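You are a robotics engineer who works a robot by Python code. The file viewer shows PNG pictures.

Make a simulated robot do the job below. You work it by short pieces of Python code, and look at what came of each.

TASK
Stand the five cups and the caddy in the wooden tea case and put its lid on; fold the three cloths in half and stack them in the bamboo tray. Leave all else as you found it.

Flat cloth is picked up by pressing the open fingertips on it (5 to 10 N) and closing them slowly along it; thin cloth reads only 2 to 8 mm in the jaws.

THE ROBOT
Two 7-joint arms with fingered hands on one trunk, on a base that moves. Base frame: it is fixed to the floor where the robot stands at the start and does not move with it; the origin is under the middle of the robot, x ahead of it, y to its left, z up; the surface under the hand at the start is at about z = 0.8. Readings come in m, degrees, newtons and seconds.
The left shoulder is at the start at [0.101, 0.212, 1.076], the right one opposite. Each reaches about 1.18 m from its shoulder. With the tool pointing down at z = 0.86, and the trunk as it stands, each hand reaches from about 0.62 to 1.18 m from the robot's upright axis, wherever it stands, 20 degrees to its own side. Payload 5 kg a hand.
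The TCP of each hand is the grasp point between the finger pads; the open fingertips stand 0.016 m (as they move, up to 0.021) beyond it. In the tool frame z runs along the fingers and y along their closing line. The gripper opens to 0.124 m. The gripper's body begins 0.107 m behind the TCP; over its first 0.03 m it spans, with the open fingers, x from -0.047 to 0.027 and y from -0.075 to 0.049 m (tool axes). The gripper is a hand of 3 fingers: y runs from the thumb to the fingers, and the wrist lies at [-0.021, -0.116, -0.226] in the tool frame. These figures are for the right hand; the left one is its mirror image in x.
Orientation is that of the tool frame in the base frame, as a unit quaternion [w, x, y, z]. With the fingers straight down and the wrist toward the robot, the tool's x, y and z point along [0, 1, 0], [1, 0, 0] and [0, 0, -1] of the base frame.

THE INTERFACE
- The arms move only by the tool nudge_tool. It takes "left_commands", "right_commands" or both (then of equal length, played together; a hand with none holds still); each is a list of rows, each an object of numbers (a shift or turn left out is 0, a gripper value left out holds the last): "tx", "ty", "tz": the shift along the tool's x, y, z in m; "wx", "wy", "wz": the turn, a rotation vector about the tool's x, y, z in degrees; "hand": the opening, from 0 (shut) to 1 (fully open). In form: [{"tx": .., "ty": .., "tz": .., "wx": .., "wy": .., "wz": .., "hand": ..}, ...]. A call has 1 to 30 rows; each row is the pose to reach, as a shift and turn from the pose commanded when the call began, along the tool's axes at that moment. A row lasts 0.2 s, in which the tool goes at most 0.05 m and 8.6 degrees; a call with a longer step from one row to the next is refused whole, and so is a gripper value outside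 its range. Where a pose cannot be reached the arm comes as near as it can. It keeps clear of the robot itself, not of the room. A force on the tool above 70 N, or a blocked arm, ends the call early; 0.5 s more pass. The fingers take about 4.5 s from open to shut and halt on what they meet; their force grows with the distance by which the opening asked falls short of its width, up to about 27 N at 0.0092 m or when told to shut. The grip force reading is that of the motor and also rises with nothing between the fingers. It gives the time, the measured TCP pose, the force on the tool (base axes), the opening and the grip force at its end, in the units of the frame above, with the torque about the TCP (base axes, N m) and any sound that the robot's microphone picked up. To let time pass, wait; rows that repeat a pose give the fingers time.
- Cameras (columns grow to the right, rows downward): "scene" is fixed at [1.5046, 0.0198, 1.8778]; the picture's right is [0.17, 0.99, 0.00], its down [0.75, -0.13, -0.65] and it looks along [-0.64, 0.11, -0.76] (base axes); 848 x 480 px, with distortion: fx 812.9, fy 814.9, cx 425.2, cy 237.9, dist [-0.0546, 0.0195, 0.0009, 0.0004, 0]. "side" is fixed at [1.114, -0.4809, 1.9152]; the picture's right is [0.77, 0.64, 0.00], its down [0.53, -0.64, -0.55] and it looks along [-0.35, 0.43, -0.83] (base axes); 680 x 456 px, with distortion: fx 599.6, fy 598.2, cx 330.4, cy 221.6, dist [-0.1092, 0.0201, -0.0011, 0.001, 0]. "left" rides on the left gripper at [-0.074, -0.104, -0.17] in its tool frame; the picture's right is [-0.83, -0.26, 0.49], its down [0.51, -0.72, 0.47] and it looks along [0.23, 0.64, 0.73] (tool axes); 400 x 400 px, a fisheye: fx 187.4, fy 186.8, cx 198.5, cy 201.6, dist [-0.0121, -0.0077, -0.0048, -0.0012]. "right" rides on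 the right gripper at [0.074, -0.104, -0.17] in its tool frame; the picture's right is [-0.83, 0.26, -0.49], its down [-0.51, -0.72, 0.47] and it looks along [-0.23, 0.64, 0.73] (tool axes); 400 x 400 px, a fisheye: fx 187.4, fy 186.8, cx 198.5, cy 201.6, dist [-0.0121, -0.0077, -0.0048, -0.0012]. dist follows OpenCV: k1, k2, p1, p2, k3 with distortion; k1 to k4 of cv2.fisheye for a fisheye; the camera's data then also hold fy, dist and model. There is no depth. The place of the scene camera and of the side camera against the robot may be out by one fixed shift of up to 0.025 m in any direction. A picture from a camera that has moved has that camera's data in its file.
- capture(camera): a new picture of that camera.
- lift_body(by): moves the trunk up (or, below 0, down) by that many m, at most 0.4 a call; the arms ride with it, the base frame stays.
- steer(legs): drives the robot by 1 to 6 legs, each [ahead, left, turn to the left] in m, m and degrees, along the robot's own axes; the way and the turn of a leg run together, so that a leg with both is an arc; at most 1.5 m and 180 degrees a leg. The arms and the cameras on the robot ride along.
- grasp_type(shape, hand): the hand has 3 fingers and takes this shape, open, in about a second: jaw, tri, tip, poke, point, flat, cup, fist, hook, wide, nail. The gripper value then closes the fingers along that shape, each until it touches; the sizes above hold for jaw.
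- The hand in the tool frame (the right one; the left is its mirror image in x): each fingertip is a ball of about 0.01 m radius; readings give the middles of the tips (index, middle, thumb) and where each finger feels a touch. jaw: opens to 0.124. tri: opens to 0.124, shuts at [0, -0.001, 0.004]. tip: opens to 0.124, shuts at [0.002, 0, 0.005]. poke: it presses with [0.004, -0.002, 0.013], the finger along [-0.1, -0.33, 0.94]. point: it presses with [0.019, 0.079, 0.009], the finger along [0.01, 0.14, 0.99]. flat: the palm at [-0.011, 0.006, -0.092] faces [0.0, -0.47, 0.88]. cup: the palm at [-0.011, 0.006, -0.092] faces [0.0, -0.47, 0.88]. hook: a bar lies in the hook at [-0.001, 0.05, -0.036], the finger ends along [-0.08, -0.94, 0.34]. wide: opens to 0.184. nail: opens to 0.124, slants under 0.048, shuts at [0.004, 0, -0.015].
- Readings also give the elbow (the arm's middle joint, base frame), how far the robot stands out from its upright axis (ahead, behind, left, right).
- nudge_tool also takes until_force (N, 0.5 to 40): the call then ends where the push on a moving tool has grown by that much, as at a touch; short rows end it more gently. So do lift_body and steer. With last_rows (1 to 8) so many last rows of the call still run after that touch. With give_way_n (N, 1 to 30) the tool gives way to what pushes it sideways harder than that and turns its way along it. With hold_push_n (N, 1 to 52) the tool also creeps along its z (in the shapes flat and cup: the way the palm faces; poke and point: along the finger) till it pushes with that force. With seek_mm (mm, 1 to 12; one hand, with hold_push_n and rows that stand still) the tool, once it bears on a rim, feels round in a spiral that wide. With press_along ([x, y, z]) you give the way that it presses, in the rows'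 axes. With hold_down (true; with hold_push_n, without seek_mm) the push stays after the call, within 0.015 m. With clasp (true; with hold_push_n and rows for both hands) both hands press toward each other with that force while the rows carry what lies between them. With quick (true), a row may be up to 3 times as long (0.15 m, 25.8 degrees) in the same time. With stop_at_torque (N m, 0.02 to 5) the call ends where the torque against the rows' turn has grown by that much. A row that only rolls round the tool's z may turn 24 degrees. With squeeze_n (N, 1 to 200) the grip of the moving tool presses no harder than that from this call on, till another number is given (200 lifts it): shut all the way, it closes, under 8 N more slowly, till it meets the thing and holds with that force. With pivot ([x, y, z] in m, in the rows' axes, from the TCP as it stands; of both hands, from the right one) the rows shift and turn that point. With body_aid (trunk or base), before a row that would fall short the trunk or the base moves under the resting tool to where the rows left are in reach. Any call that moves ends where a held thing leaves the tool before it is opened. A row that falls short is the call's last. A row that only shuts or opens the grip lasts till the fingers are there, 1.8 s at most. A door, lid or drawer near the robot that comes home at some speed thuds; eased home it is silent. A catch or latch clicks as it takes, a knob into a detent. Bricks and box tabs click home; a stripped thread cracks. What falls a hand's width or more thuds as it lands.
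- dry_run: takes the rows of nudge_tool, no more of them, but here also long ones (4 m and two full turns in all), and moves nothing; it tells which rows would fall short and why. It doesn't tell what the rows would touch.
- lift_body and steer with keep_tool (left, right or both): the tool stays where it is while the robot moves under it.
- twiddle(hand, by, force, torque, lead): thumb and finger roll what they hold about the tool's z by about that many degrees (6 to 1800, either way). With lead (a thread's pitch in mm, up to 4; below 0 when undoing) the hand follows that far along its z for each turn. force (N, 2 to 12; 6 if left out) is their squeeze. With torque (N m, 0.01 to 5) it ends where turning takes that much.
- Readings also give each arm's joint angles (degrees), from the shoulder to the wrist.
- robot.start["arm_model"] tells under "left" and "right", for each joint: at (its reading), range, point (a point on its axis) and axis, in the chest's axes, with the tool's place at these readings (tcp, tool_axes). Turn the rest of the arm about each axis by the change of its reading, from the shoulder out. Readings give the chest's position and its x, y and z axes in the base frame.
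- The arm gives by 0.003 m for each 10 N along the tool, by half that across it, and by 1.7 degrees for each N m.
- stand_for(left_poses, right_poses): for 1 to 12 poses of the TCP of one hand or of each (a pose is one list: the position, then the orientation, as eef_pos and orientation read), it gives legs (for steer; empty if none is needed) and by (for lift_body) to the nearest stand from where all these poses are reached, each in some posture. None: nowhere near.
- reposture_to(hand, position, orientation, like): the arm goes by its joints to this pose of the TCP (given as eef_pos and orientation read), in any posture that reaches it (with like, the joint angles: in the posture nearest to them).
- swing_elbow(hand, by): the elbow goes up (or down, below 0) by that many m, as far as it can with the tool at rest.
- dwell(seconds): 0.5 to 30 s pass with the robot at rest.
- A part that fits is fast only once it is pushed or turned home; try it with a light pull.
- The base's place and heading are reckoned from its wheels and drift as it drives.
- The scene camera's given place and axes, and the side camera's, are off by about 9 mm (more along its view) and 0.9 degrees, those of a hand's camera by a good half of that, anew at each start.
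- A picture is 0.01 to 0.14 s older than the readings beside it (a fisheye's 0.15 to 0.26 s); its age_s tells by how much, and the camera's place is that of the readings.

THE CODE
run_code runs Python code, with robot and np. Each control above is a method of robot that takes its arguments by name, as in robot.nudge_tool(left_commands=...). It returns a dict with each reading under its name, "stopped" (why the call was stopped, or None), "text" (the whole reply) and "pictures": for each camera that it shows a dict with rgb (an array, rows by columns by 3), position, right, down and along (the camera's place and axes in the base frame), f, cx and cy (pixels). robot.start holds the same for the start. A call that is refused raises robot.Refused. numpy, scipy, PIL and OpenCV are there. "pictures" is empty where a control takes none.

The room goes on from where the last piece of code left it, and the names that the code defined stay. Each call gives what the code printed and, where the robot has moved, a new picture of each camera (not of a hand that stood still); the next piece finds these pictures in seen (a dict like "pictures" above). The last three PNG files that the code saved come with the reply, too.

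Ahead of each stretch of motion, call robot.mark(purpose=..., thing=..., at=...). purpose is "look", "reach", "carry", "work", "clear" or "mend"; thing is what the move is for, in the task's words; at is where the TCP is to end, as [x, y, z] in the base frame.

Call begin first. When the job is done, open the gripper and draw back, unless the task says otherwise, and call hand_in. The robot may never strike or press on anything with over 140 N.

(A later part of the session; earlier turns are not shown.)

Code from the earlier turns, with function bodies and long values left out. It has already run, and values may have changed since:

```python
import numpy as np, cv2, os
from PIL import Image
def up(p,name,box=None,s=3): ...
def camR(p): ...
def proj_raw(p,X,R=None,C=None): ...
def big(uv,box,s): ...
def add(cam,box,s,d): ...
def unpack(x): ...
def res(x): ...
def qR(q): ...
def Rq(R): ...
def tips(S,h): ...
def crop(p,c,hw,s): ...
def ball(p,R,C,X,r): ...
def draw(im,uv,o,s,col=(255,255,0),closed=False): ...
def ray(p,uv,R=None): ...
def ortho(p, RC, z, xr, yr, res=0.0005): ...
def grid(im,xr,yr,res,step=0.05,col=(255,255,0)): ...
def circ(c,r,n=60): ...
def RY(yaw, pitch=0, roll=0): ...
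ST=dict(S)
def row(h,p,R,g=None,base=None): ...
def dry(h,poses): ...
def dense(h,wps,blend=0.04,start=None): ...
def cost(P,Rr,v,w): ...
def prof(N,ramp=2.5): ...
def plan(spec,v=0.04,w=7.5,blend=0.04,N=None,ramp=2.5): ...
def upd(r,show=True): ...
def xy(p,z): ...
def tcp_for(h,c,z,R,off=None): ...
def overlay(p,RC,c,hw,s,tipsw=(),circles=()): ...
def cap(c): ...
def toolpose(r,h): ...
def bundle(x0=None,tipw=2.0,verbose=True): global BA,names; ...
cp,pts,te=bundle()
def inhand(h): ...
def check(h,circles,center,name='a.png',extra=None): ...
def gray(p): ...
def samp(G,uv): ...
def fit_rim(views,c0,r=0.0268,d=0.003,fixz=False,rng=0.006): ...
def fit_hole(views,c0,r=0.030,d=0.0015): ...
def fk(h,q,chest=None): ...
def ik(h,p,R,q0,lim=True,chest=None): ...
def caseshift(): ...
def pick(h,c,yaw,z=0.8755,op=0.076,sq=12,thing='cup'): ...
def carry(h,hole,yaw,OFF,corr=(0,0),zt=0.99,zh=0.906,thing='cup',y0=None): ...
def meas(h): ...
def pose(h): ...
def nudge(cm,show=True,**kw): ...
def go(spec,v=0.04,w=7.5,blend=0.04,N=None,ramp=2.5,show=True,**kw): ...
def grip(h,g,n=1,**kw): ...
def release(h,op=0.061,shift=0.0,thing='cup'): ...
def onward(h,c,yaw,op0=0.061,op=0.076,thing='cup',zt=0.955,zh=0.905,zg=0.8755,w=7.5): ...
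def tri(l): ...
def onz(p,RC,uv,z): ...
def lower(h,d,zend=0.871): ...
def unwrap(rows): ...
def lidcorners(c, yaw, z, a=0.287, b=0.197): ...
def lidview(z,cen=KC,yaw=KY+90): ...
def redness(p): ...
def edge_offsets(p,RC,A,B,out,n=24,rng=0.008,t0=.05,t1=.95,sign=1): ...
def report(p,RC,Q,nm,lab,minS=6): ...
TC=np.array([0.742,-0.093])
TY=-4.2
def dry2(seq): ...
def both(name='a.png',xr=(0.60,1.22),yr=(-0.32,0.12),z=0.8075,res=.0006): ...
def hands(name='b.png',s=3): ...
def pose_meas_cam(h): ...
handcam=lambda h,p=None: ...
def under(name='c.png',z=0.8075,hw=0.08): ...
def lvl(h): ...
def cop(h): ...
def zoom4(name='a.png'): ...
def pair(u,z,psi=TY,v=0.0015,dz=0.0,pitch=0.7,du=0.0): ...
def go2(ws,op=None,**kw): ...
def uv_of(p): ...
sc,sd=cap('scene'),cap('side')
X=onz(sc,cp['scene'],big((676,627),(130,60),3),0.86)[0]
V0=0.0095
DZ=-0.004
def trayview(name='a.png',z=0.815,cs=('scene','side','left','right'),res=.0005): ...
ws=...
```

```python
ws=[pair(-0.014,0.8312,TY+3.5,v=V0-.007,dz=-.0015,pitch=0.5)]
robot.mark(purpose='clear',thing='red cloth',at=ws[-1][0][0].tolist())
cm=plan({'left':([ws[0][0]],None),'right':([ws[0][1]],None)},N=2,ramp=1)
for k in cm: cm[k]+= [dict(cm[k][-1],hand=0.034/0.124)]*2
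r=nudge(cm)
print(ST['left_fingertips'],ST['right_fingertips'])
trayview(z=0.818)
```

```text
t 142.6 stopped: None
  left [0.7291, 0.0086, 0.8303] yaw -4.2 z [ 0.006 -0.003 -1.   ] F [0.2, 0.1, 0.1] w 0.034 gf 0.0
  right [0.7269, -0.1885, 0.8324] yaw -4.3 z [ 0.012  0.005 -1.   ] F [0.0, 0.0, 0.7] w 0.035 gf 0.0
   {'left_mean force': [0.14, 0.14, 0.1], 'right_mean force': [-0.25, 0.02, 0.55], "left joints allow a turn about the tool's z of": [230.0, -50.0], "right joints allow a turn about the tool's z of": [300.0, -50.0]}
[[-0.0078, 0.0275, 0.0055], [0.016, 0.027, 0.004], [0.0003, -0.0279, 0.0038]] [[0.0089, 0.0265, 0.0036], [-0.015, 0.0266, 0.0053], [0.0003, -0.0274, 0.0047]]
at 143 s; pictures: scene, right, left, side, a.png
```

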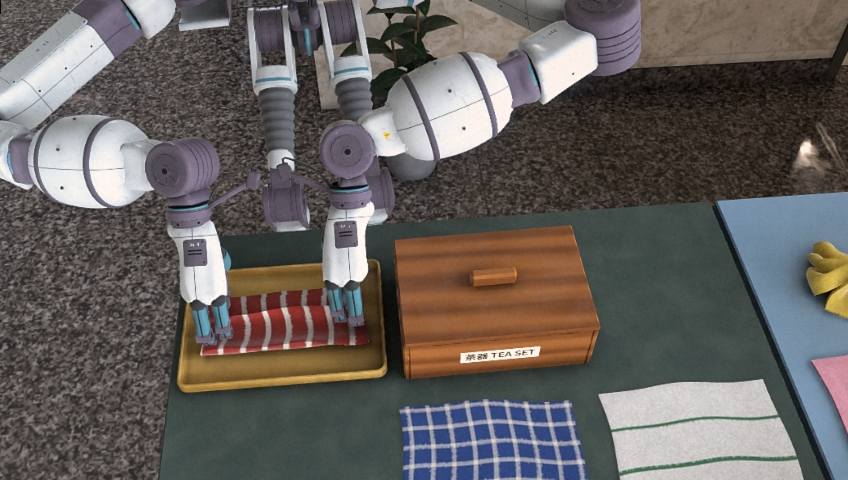

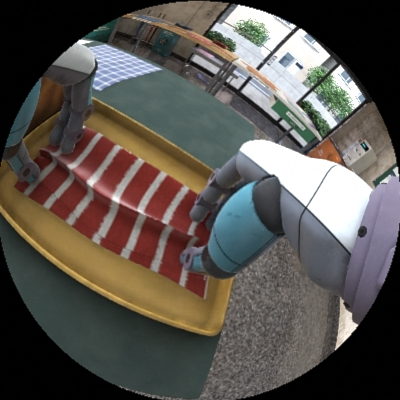

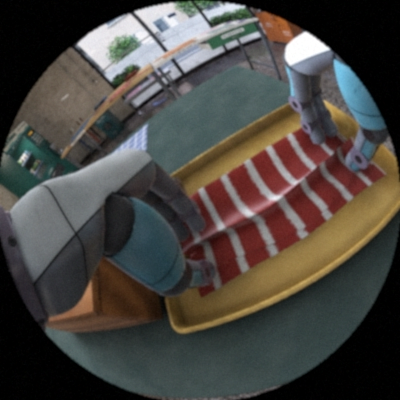

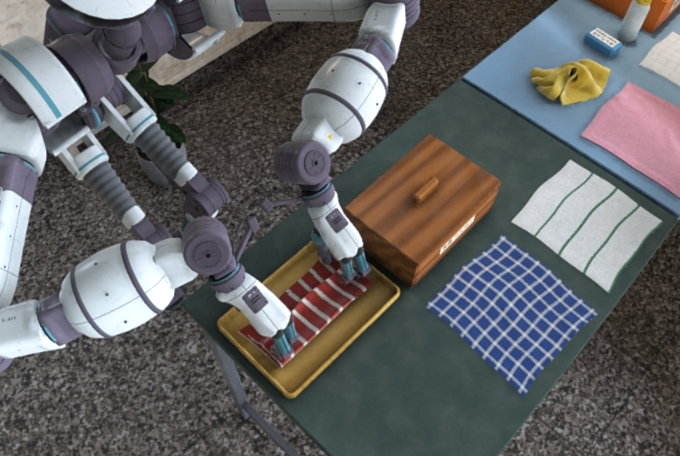

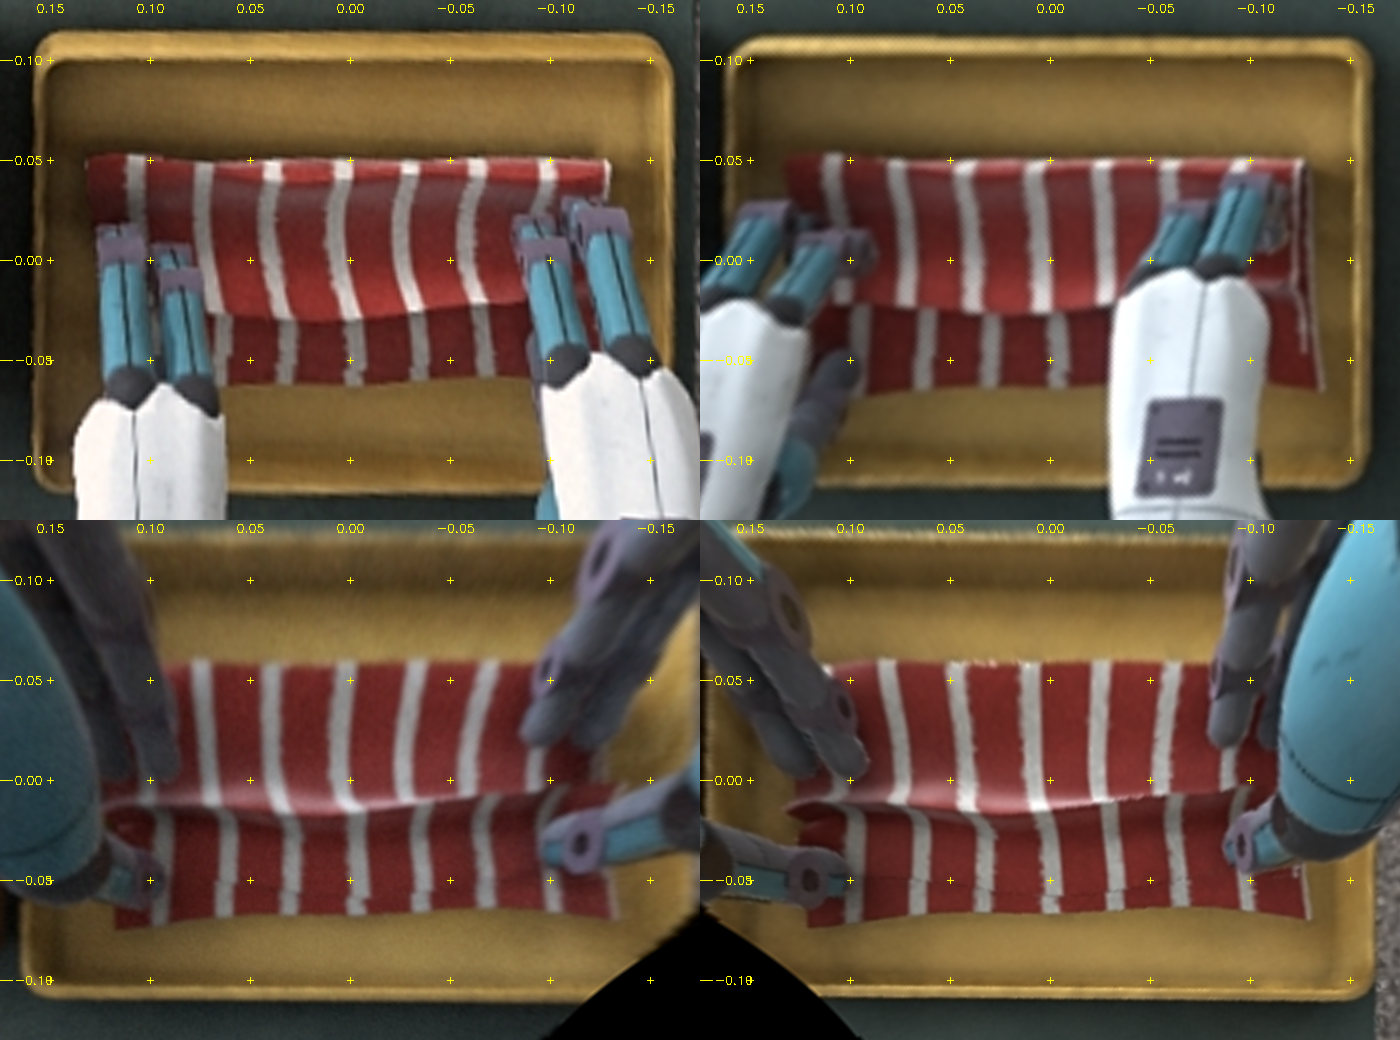

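```python
tl=[]
for h,c in(('left',(205,260)),('right',(190,255)),('left',(345,160)),('right',(50,165))):
    tl.append(crop(cap(h),c,50,7)[0])
Image.fromarray(np.vstack([np.hstack(tl[:2]),np.hstack(tl[2:])])).save('a.png')
up(cap('side'),'b.png',(225,240,385,380),7)
for h in('left','right'): print(h,uv_of(tips(ST,h)).round(4))
```

```text
left [[ 0.0072  0.0926]
 [ 0.0067  0.1164]
 [-0.0482  0.1007]]
right [[ 0.0185 -0.0875]
 [ 0.0186 -0.1114]
 [-0.0354 -0.096 ]]
at 143 s; pictures: a.png, b.png
```

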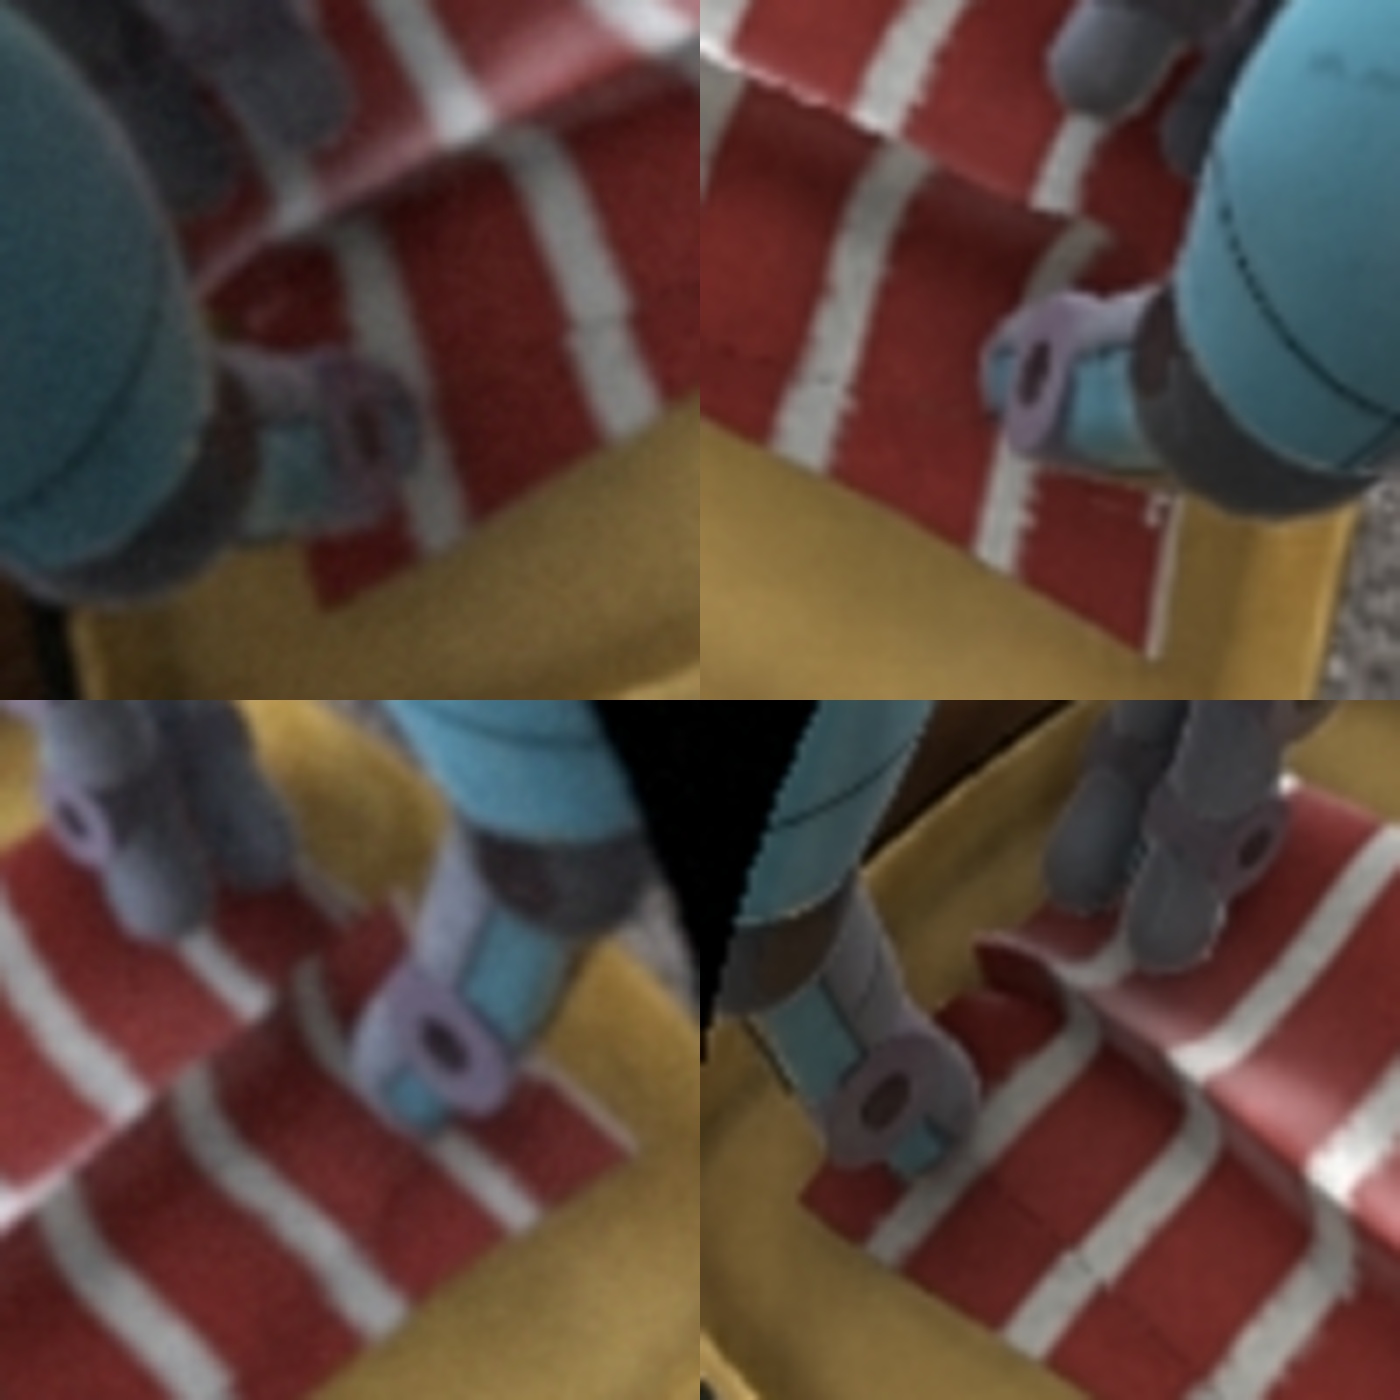

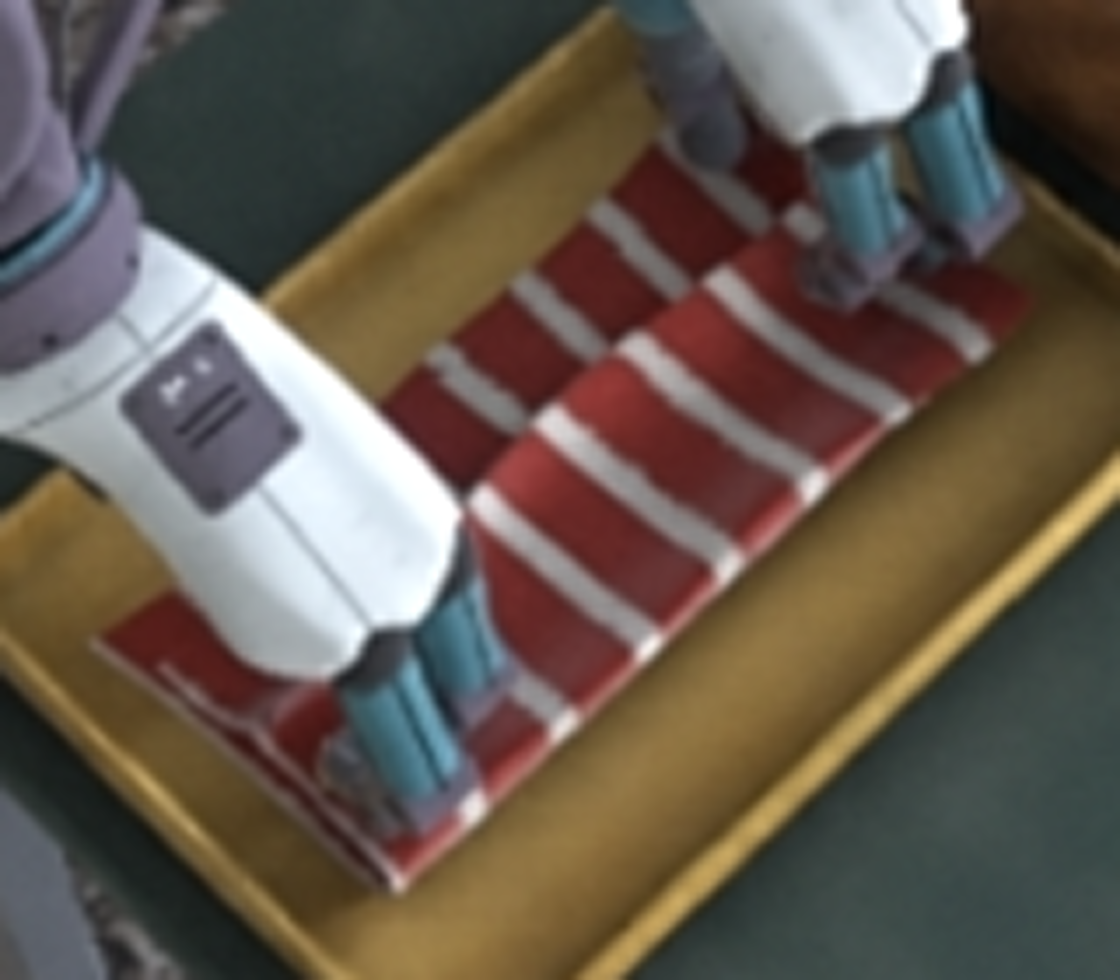

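```python
robot.mark(purpose='work',thing='red cloth',at=[0.728,0.009,0.829])
cm={}
for h,du,zz in (('left',0.011,0.829),('right',0.002,0.831)):
    p0,R0=pose(h); e1=np.array([np.cos(np.radians(TY)),np.sin(np.radians(TY)),0]); g=np.array(xy(p0+e1*du,zz)); R=RY(TY,0.8); k=1 if h=='left' else 0
    cm[h+'_commands']=[row(h,p0+[0,0,.004*k],R),row(h,(p0+g)/2+[0,0,.005*k],R),row(h,g+[0,0,.005*k+.001],R),row(h,g+[0,0,.002*k],R),row(h,g,R)]
r=nudge(cm)
rows=[dict(hand=0.034/0.124)]*2
r=nudge({'left_commands':rows,'right_commands':rows},hold_push_n=3)
print(cop('left'),cop('right'))
rows=[dict(ty=-0.002*i,hand=(0.034+0.004*i)/0.124) for i in range(1,7)]
r=nudge({'left_commands':rows,'right_commands':rows},hold_push_n=3)
print(ST['left_fingertips'],ST['right_fingertips'])
trayview(z=0.818)
```

```text
t 143.9 stopped: None
  left [0.7408, 0.008, 0.8286] yaw -4.2 z [ 0.014 -0.003 -1.   ] F [0.3, 0.1, -0.1] w 0.034 gf 0.0
  right [0.7286, -0.1886, 0.8316] yaw -4.1 z [ 0.012  0.005 -1.   ] F [-0.4, 0.1, 0.6] w 0.035 gf 0.2
   {"left joints allow a turn about the tool's z of": [230.0, -100.0], "right joints allow a turn about the tool's z of": [300.0, -50.0]}
t 144.7 stopped: None
  left [0.7406, 0.0081, 0.8269] yaw -4.2 z [ 0.014 -0.003 -1.   ] F [0.3, 0.2, 0.7] w 0.034 gf 0.1
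  right [0.7282, -0.1888, 0.8297] yaw -4.1 z [ 0.012  0.005 -1.   ] F [-0.4, 0.2, 0.7] w 0.035 gf 0.0
   {'left_mean force': [0.17, 0.14, 0.29], 'right_mean force': [-0.28, 0.12, 0.58], "left joints allow a turn about the tool's z of": [230.0, -100.0], "right joints allow a turn about the tool's z of": [300.0, -50.0]}
-0.0493 0.0086
t 146.4 stopped: None
  left [0.7284, 0.0087, 0.8256] yaw -4.2 z [ 0.013 -0.002 -1.   ] F [0.6, 0.6, 2.6] w 0.0614 gf 3.9
  right [0.7165, -0.1873, 0.8265] yaw -4.2 z [ 0.009  0.005 -1.   ] F [0.4, -0.1, 2.5] w 0.0601 gf 0.7
   {"left joints allow a turn about the tool's z of": [230.0, -100.0], "right joints allow a turn about the tool's z of": [300.0, -50.0]}
[[-0.0083, 0.037, 0.0054], [0.016, 0.0411, 0.0046], [0.0005, -0.0424, 0.0026]] [[0.0086, 0.0373, 0.0056], [-0.0158, 0.0405, 0.0045], [0.0003, -0.0419, 0.0033]]
at 146 s; pictures: scene, right, left, side, a.png
```

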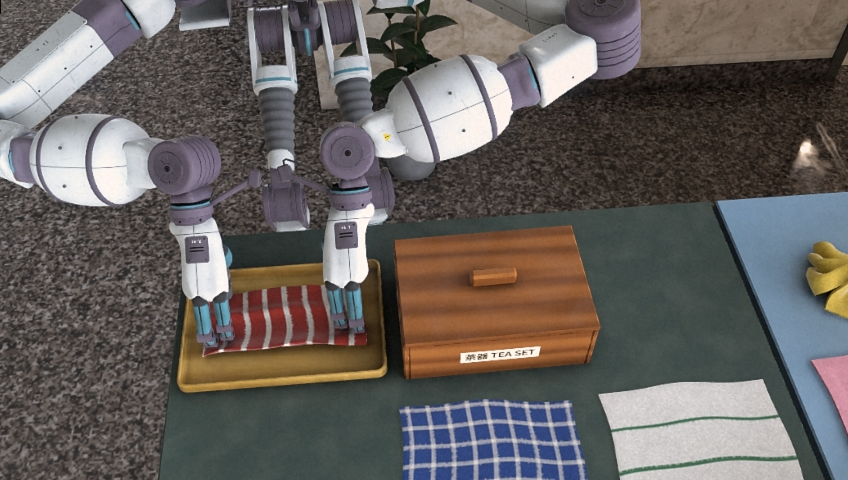

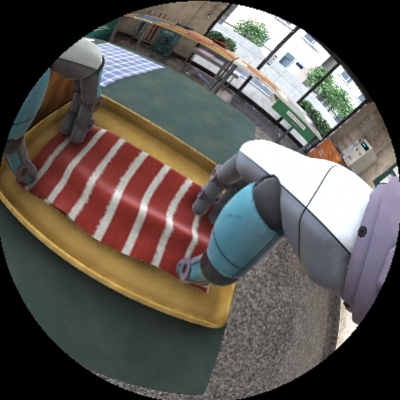

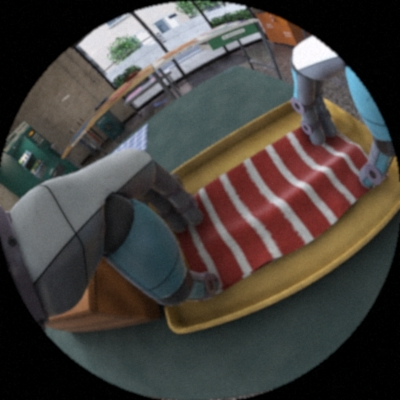

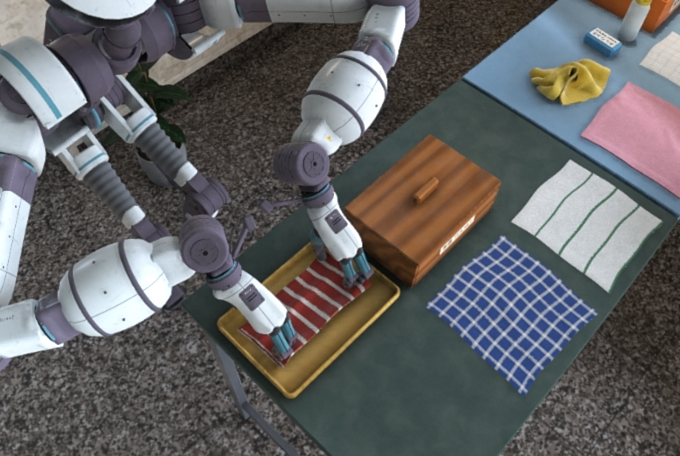

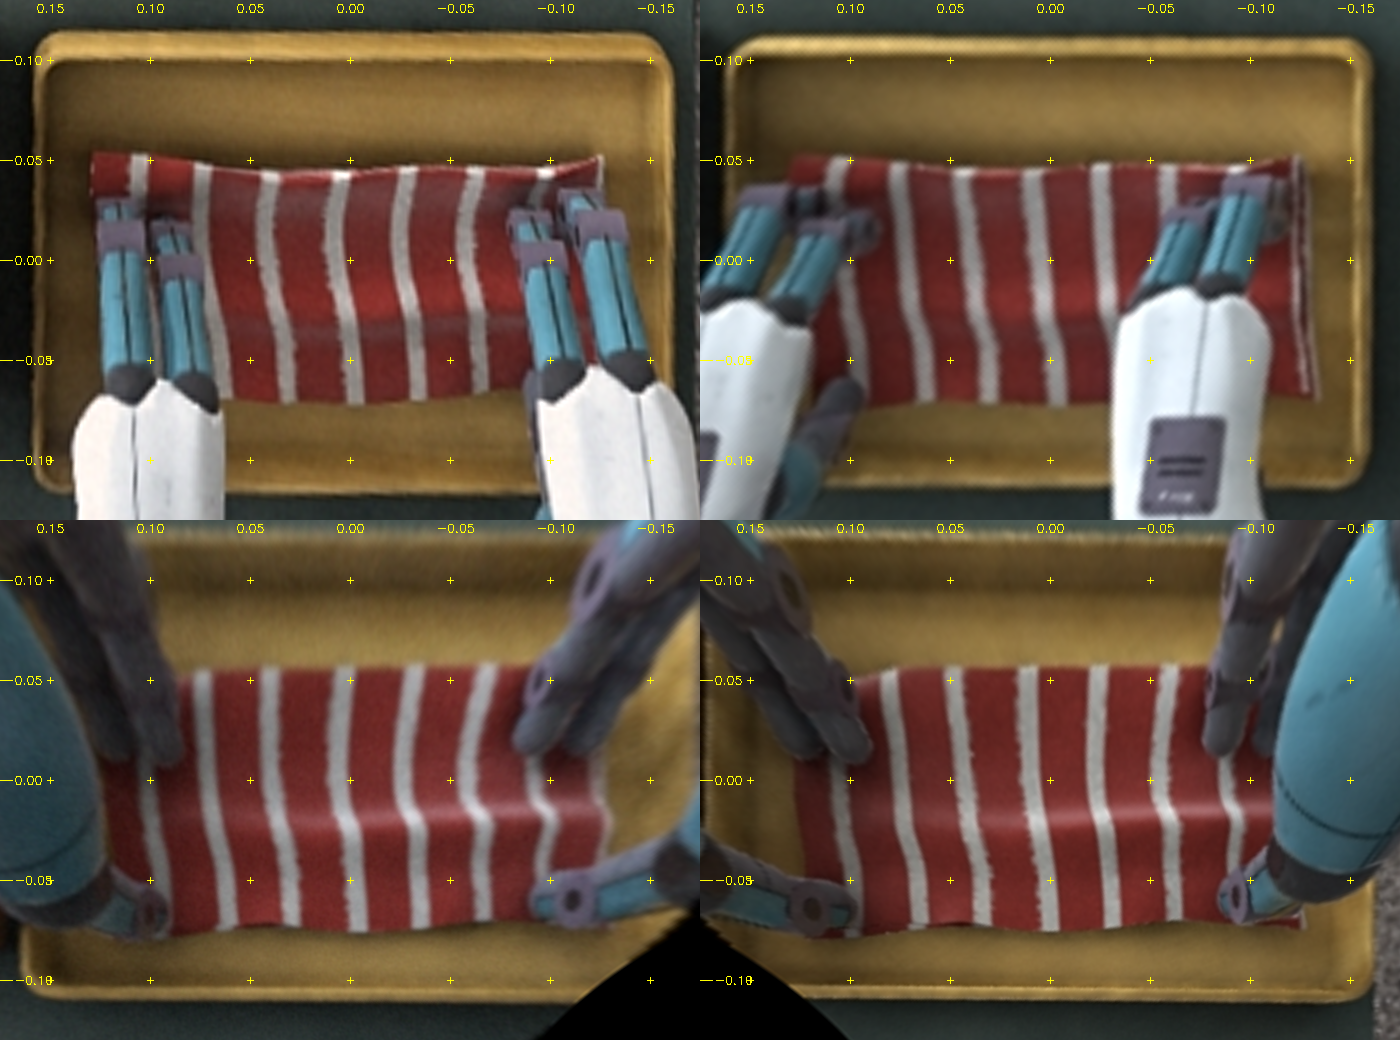

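```python
YB=-7.3; Rc=RY(YB,0.7)
gl=np.array([0.9945,0.291,0.833]); gr=np.array([0.968,0.088,0.834])
pl,Rl=pose('left'); pr,Rr=pose('right')
print(dry2([(xy(pl,.965),xy(pr,.965),Rl),(xy(gl,.96),xy(gr,.96),Rc),(xy(gl,.82),xy(gr,.82),Rc),(xy(gl,1.15),xy(gr,1.15),Rc)])[0])
robot.mark(purpose='reach',thing='blue cloth',at=xy(gl,.821))
cm=plan({'left':([(xy(pl,.97),Rl),(xy(gl,.965),Rc),(gl,Rc)],0.058),'right':([(xy(pr,.97),Rr),(xy(gr,.965),Rc),(gr,Rc)],0.058)},v=0.038,blend=.05)
for k in cm:
    for i,rw in enumerate(cm[k]):
        if i>=5: rw['hand']=0.05/0.124
r=nudge(cm)
print(ST['left_elbow'],ST['right_elbow'])
under()
trayview(z=0.818,cs=('scene','side'))
```

```text
every row is in reach
t 147.6 stopped: stopped in row 3 (left hand): the held thing left the tool; the commanded pose is now the measured one
  left [0.7286, 0.0091, 0.8803] yaw -4.2 z [ 0.013 -0.002 -1.   ] F [0.3, -0.1, -0.3] w 0.0564 gf 0.2
  right [0.7166, -0.1877, 0.8794] yaw -4.2 z [ 0.009  0.005 -1.   ] F [0.1, -0.1, 0.4] w 0.0574 gf 0.0
   {"left joints allow a turn about the tool's z of": [230.0, -130.0], "right joints allow a turn about the tool's z of": [300.0, -50.0], 'stopped in row 3 (left hand)': 'the held thing left the tool; the commanded pose is now the measured one'}
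[0.5, 0.4639, 1.164] [0.396, -0.5799, 0.9941]
at 148 s; pictures: scene, right, left, side, c.png, a.png
```

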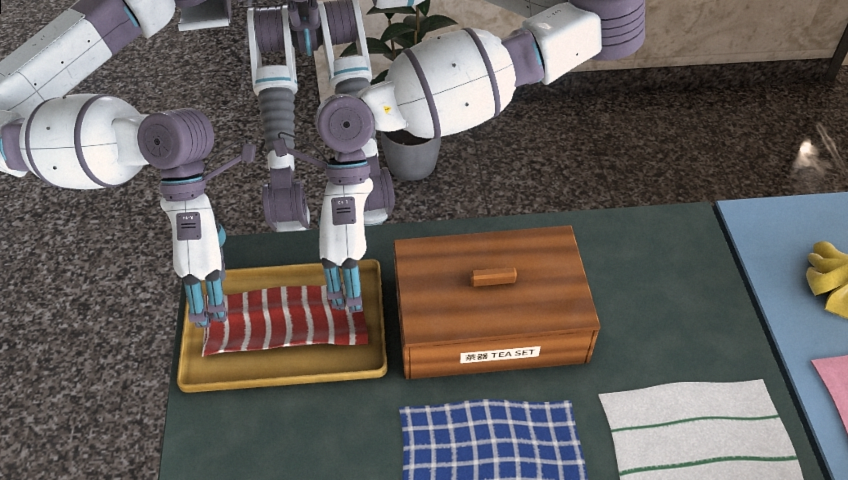

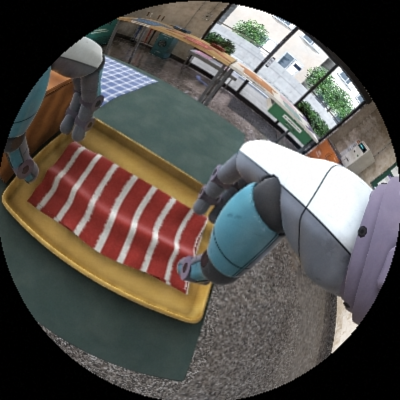

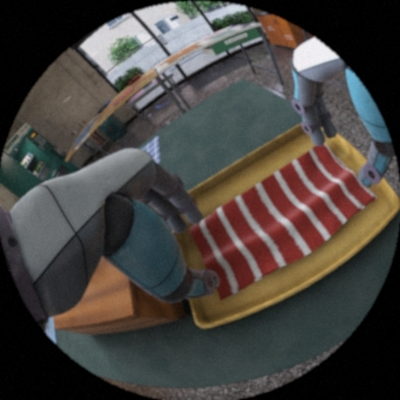

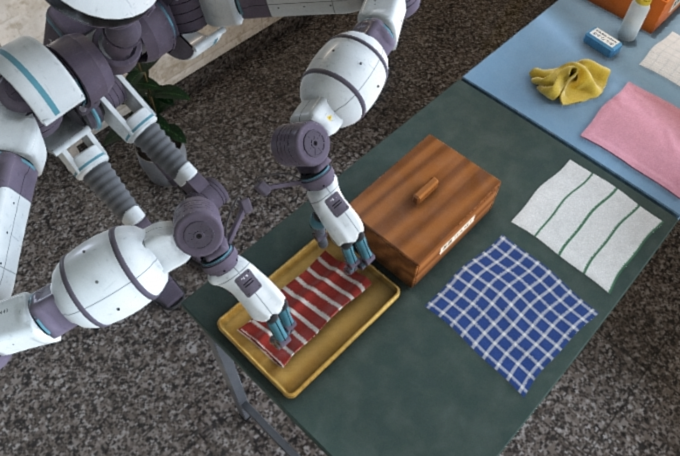

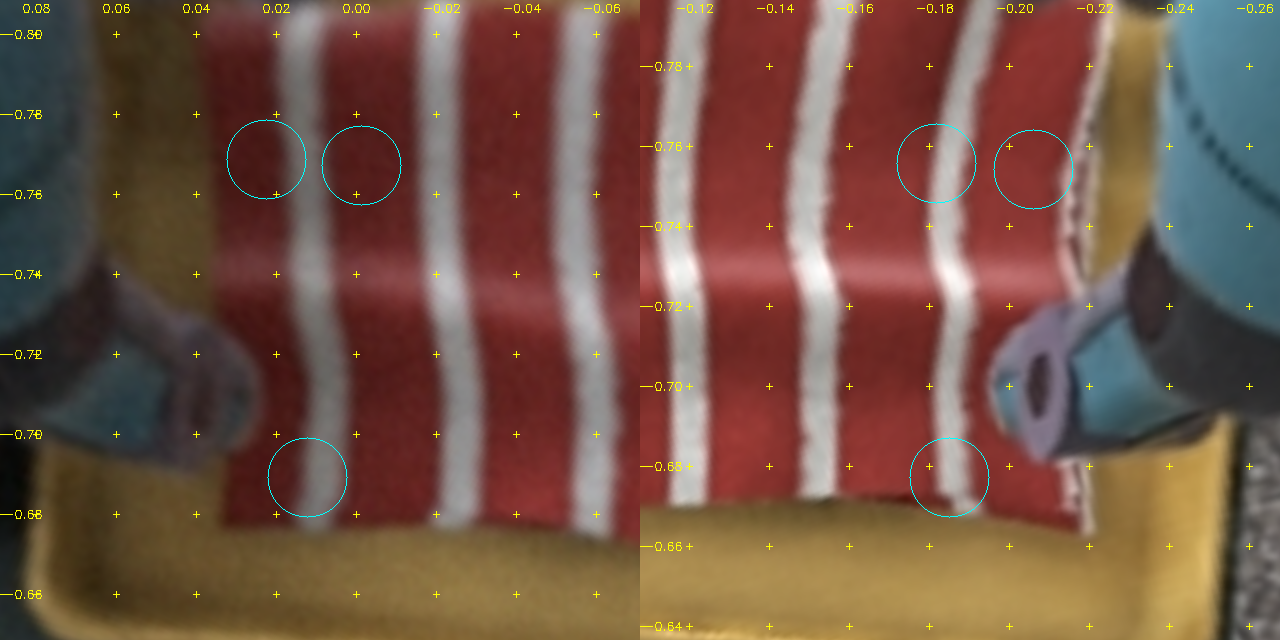

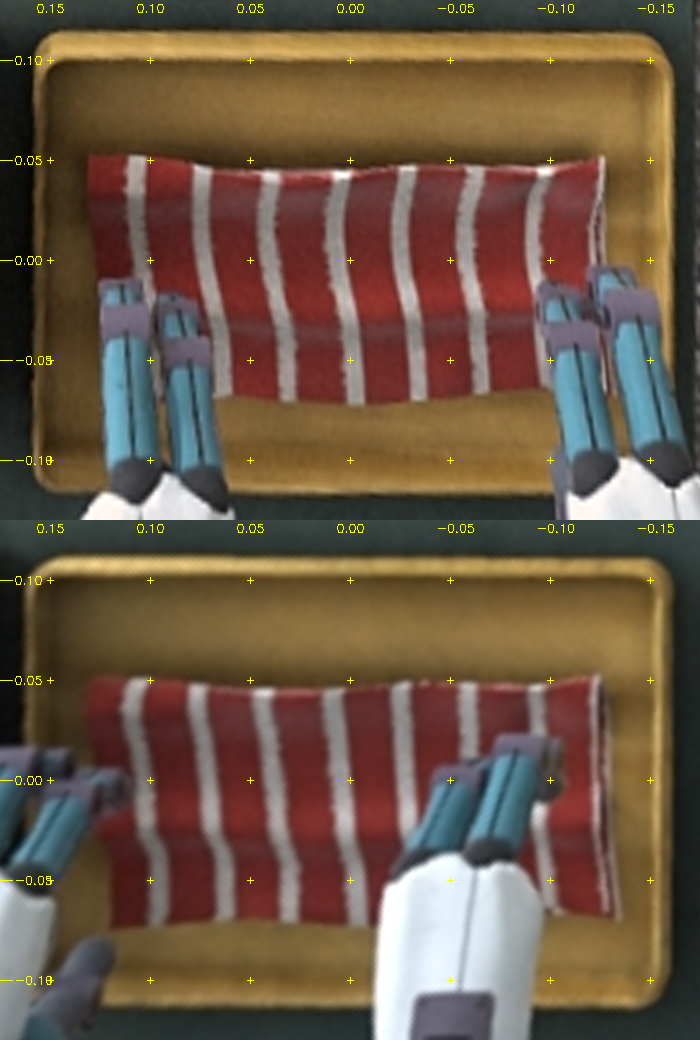

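```python
pl,Rl=pose('left'); pr,Rr=pose('right')
robot.mark(purpose='reach',thing='blue cloth',at=xy(gl,.821))
r=go({'left':([(xy(pl,.97),Rl),(xy(gl,.965),Rc),(gl,Rc)],0.05),'right':([(xy(pr,.97),Rr),(xy(gr,.965),Rc),(gr,Rc)],0.05)},v=0.038,blend=.045)
print(ST['left_elbow'],ST['right_elbow'])
under()
```

```text
t 151.5 stopped: None
  left [0.9942, 0.2903, 0.8324] yaw -7.3 z [ 0.01  -0.002 -1.   ] F [0.2, 0.1, -0.1] w 0.0505 gf 0.0
  right [0.968, 0.0876, 0.8341] yaw -7.2 z [ 0.012 -0.005 -1.   ] F [-0.3, -0.1, 0.7] w 0.0502 gf 0.2
   {"left joints allow a turn about the tool's z of": [70.0, -90.0], "right joints allow a turn about the tool's z of": [70.0, -40.0]}
[0.4771, 0.508, 1.094] [0.5711, -0.26, 1.001]
at 152 s; pictures: scene, right, left, side, c.png
```

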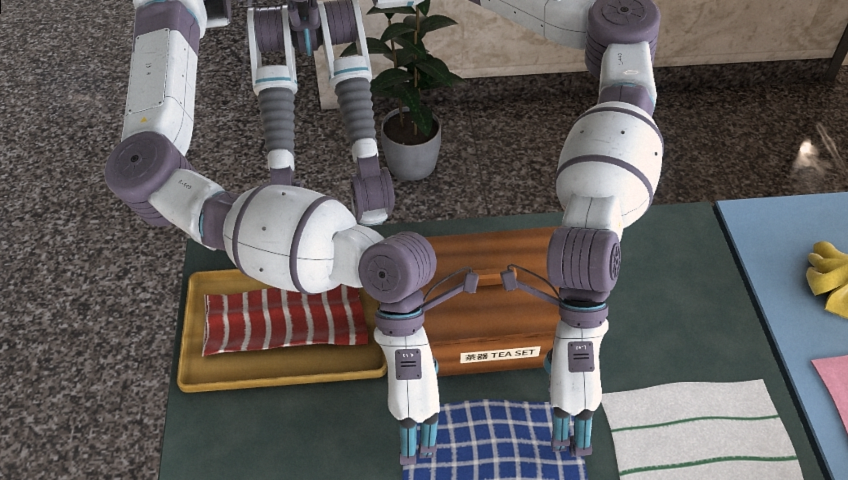

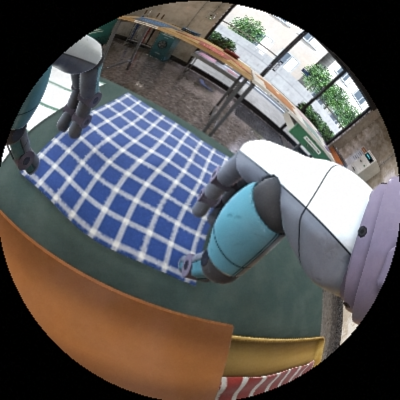

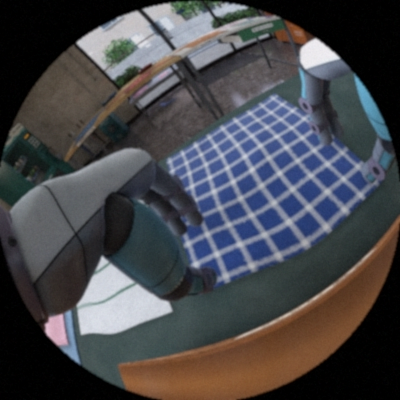

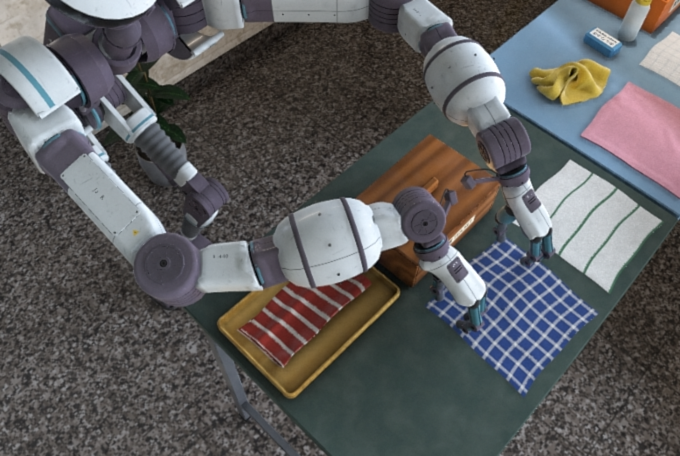

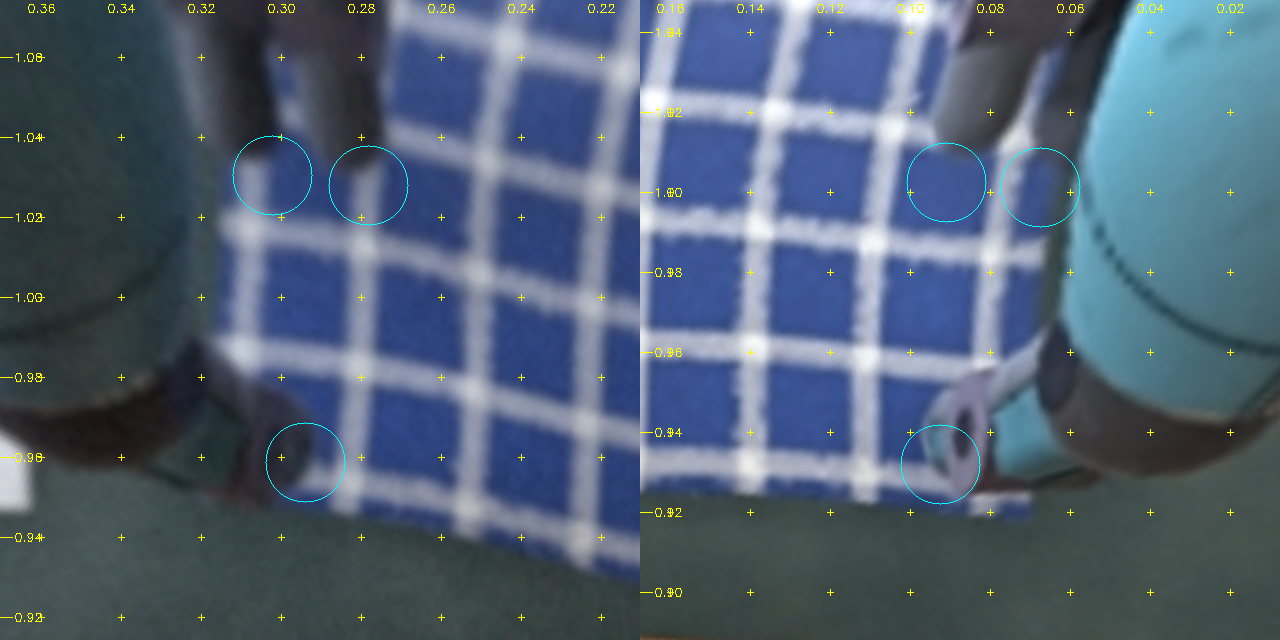

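```python
gl=np.array([0.995,0.2925,0.8205]); gr=np.array([0.969,0.0938,0.822])
r=go({'left':([(xy(gl,.828),Rc),(gl,Rc)],None),'right':([(xy(gr,.829),Rc),(gr,Rc)],None)},v=0.005,ramp=1,blend=.003)
robot.mark(purpose='work',thing='blue cloth',at=gl.tolist())
rows=[dict(hand=0.05/0.124)]*4
r=nudge({'left_commands':rows,'right_commands':rows},hold_push_n=7)
print(cop('left'),cop('right'),ST['left_torque'],ST['right_torque'])
```

```text
t 152.8 stopped: None
  left [0.9948, 0.2927, 0.8212] yaw -7.2 z [ 0.01  -0.002 -1.   ] F [0.1, -0.1, -0.1] w 0.0505 gf 0.0
  right [0.9686, 0.0934, 0.8221] yaw -7.2 z [ 0.012 -0.005 -1.   ] F [-0.2, 0.1, 0.9] w 0.0502 gf 0.0
   {"left joints allow a turn about the tool's z of": [70.0, -90.0], "right joints allow a turn about the tool's z of": [70.0, -40.0]}
t 154.1 stopped: None
  left [0.9941, 0.292, 0.8203] yaw -7.2 z [ 0.011 -0.001 -1.   ] F [0.5, 0.5, 7.5] w 0.0488 gf 0.1
  right [0.9676, 0.0935, 0.8221] yaw -7.2 z [ 0.008 -0.003 -1.   ] F [0.6, 0.4, 6.0] w 0.0492 gf 0.1
   {'left_mean force': [0.63, 0.24, 5.04], 'left_touch': [None, None, [-0.0046, -0.0399, 0.0159]], 'right_mean force': [0.47, 0.39, 5.24], "left joints allow a turn about the tool's z of": [70.0, -80.0], "right joints allow a turn about the tool's z of": [70.0, -40.0]}
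-0.025 -0.0332 [0.1, 0.18, 0.02] [0.0, 0.19, -0.04]
at 154 s; pictures: scene, right, left, side
```

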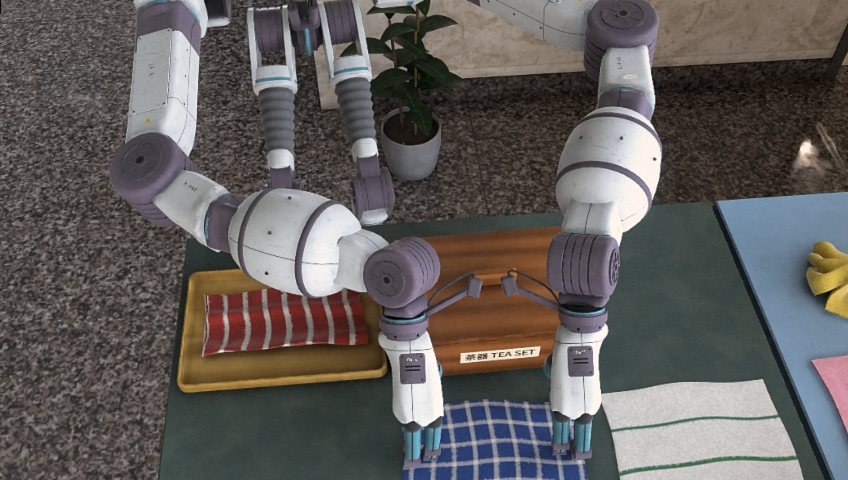

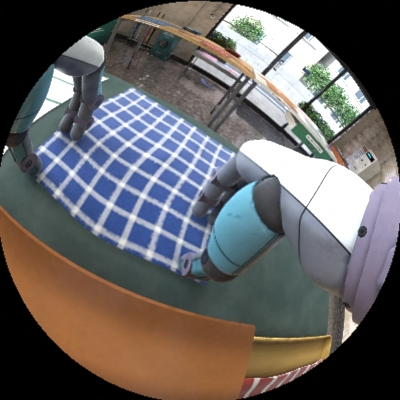

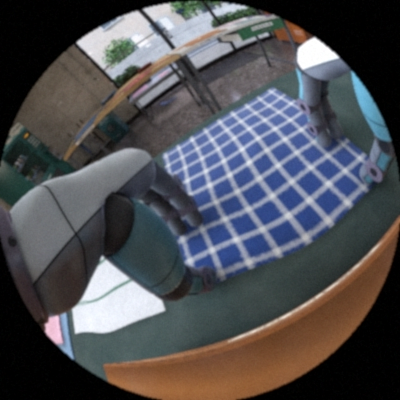

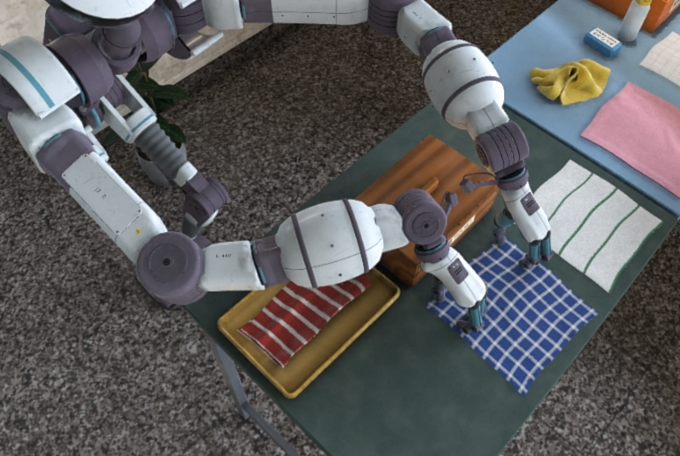

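```python
def pinch(wl,wr,op=0.05):
    cm={h+'_commands':[dict(wx=w,hand=op/0.124)]*2+[dict(wx=w,hand=0.0)]*10 for h,w in(('left',wl),('right',wr))}
    return nudge(cm,hold_push_n=7)
r=pinch(0.4,0.7)
print(ST['left_fingertips'],ST['right_fingertips'])
zoom4()
```

```text
t 159.0 stopped: None
  left [0.9949, 0.2918, 0.8232] yaw -7.2 z [ 0.008 -0.003 -1.   ] F [1.6, -1.2, 7.6] w 0.0 gf 27.1
  right [0.9684, 0.0944, 0.8216] yaw -7.2 z [ 0.004  0.001 -1.   ] F [1.4, 1.6, 6.8] w 0.0 gf 27.1
   {'left_mean force': [0.82, -0.34, 7.4], 'right_mean force': [1.59, 0.69, 6.9], "left joints allow a turn about the tool's z of": [70.0, -80.0], "right joints allow a turn about the tool's z of": [70.0, -40.0]}
[[-0.0087, 0.0016, 0.0051], [0.0164, 0.0087, 0.0038], [0.0041, -0.0046, 0.0015]] [[0.0129, 0.0097, 0.0049], [-0.0147, -0.0059, 0.001], [0.0054, -0.0073, 0.0016]]
at 159 s; pictures: scene, right, left, side, a.png
```

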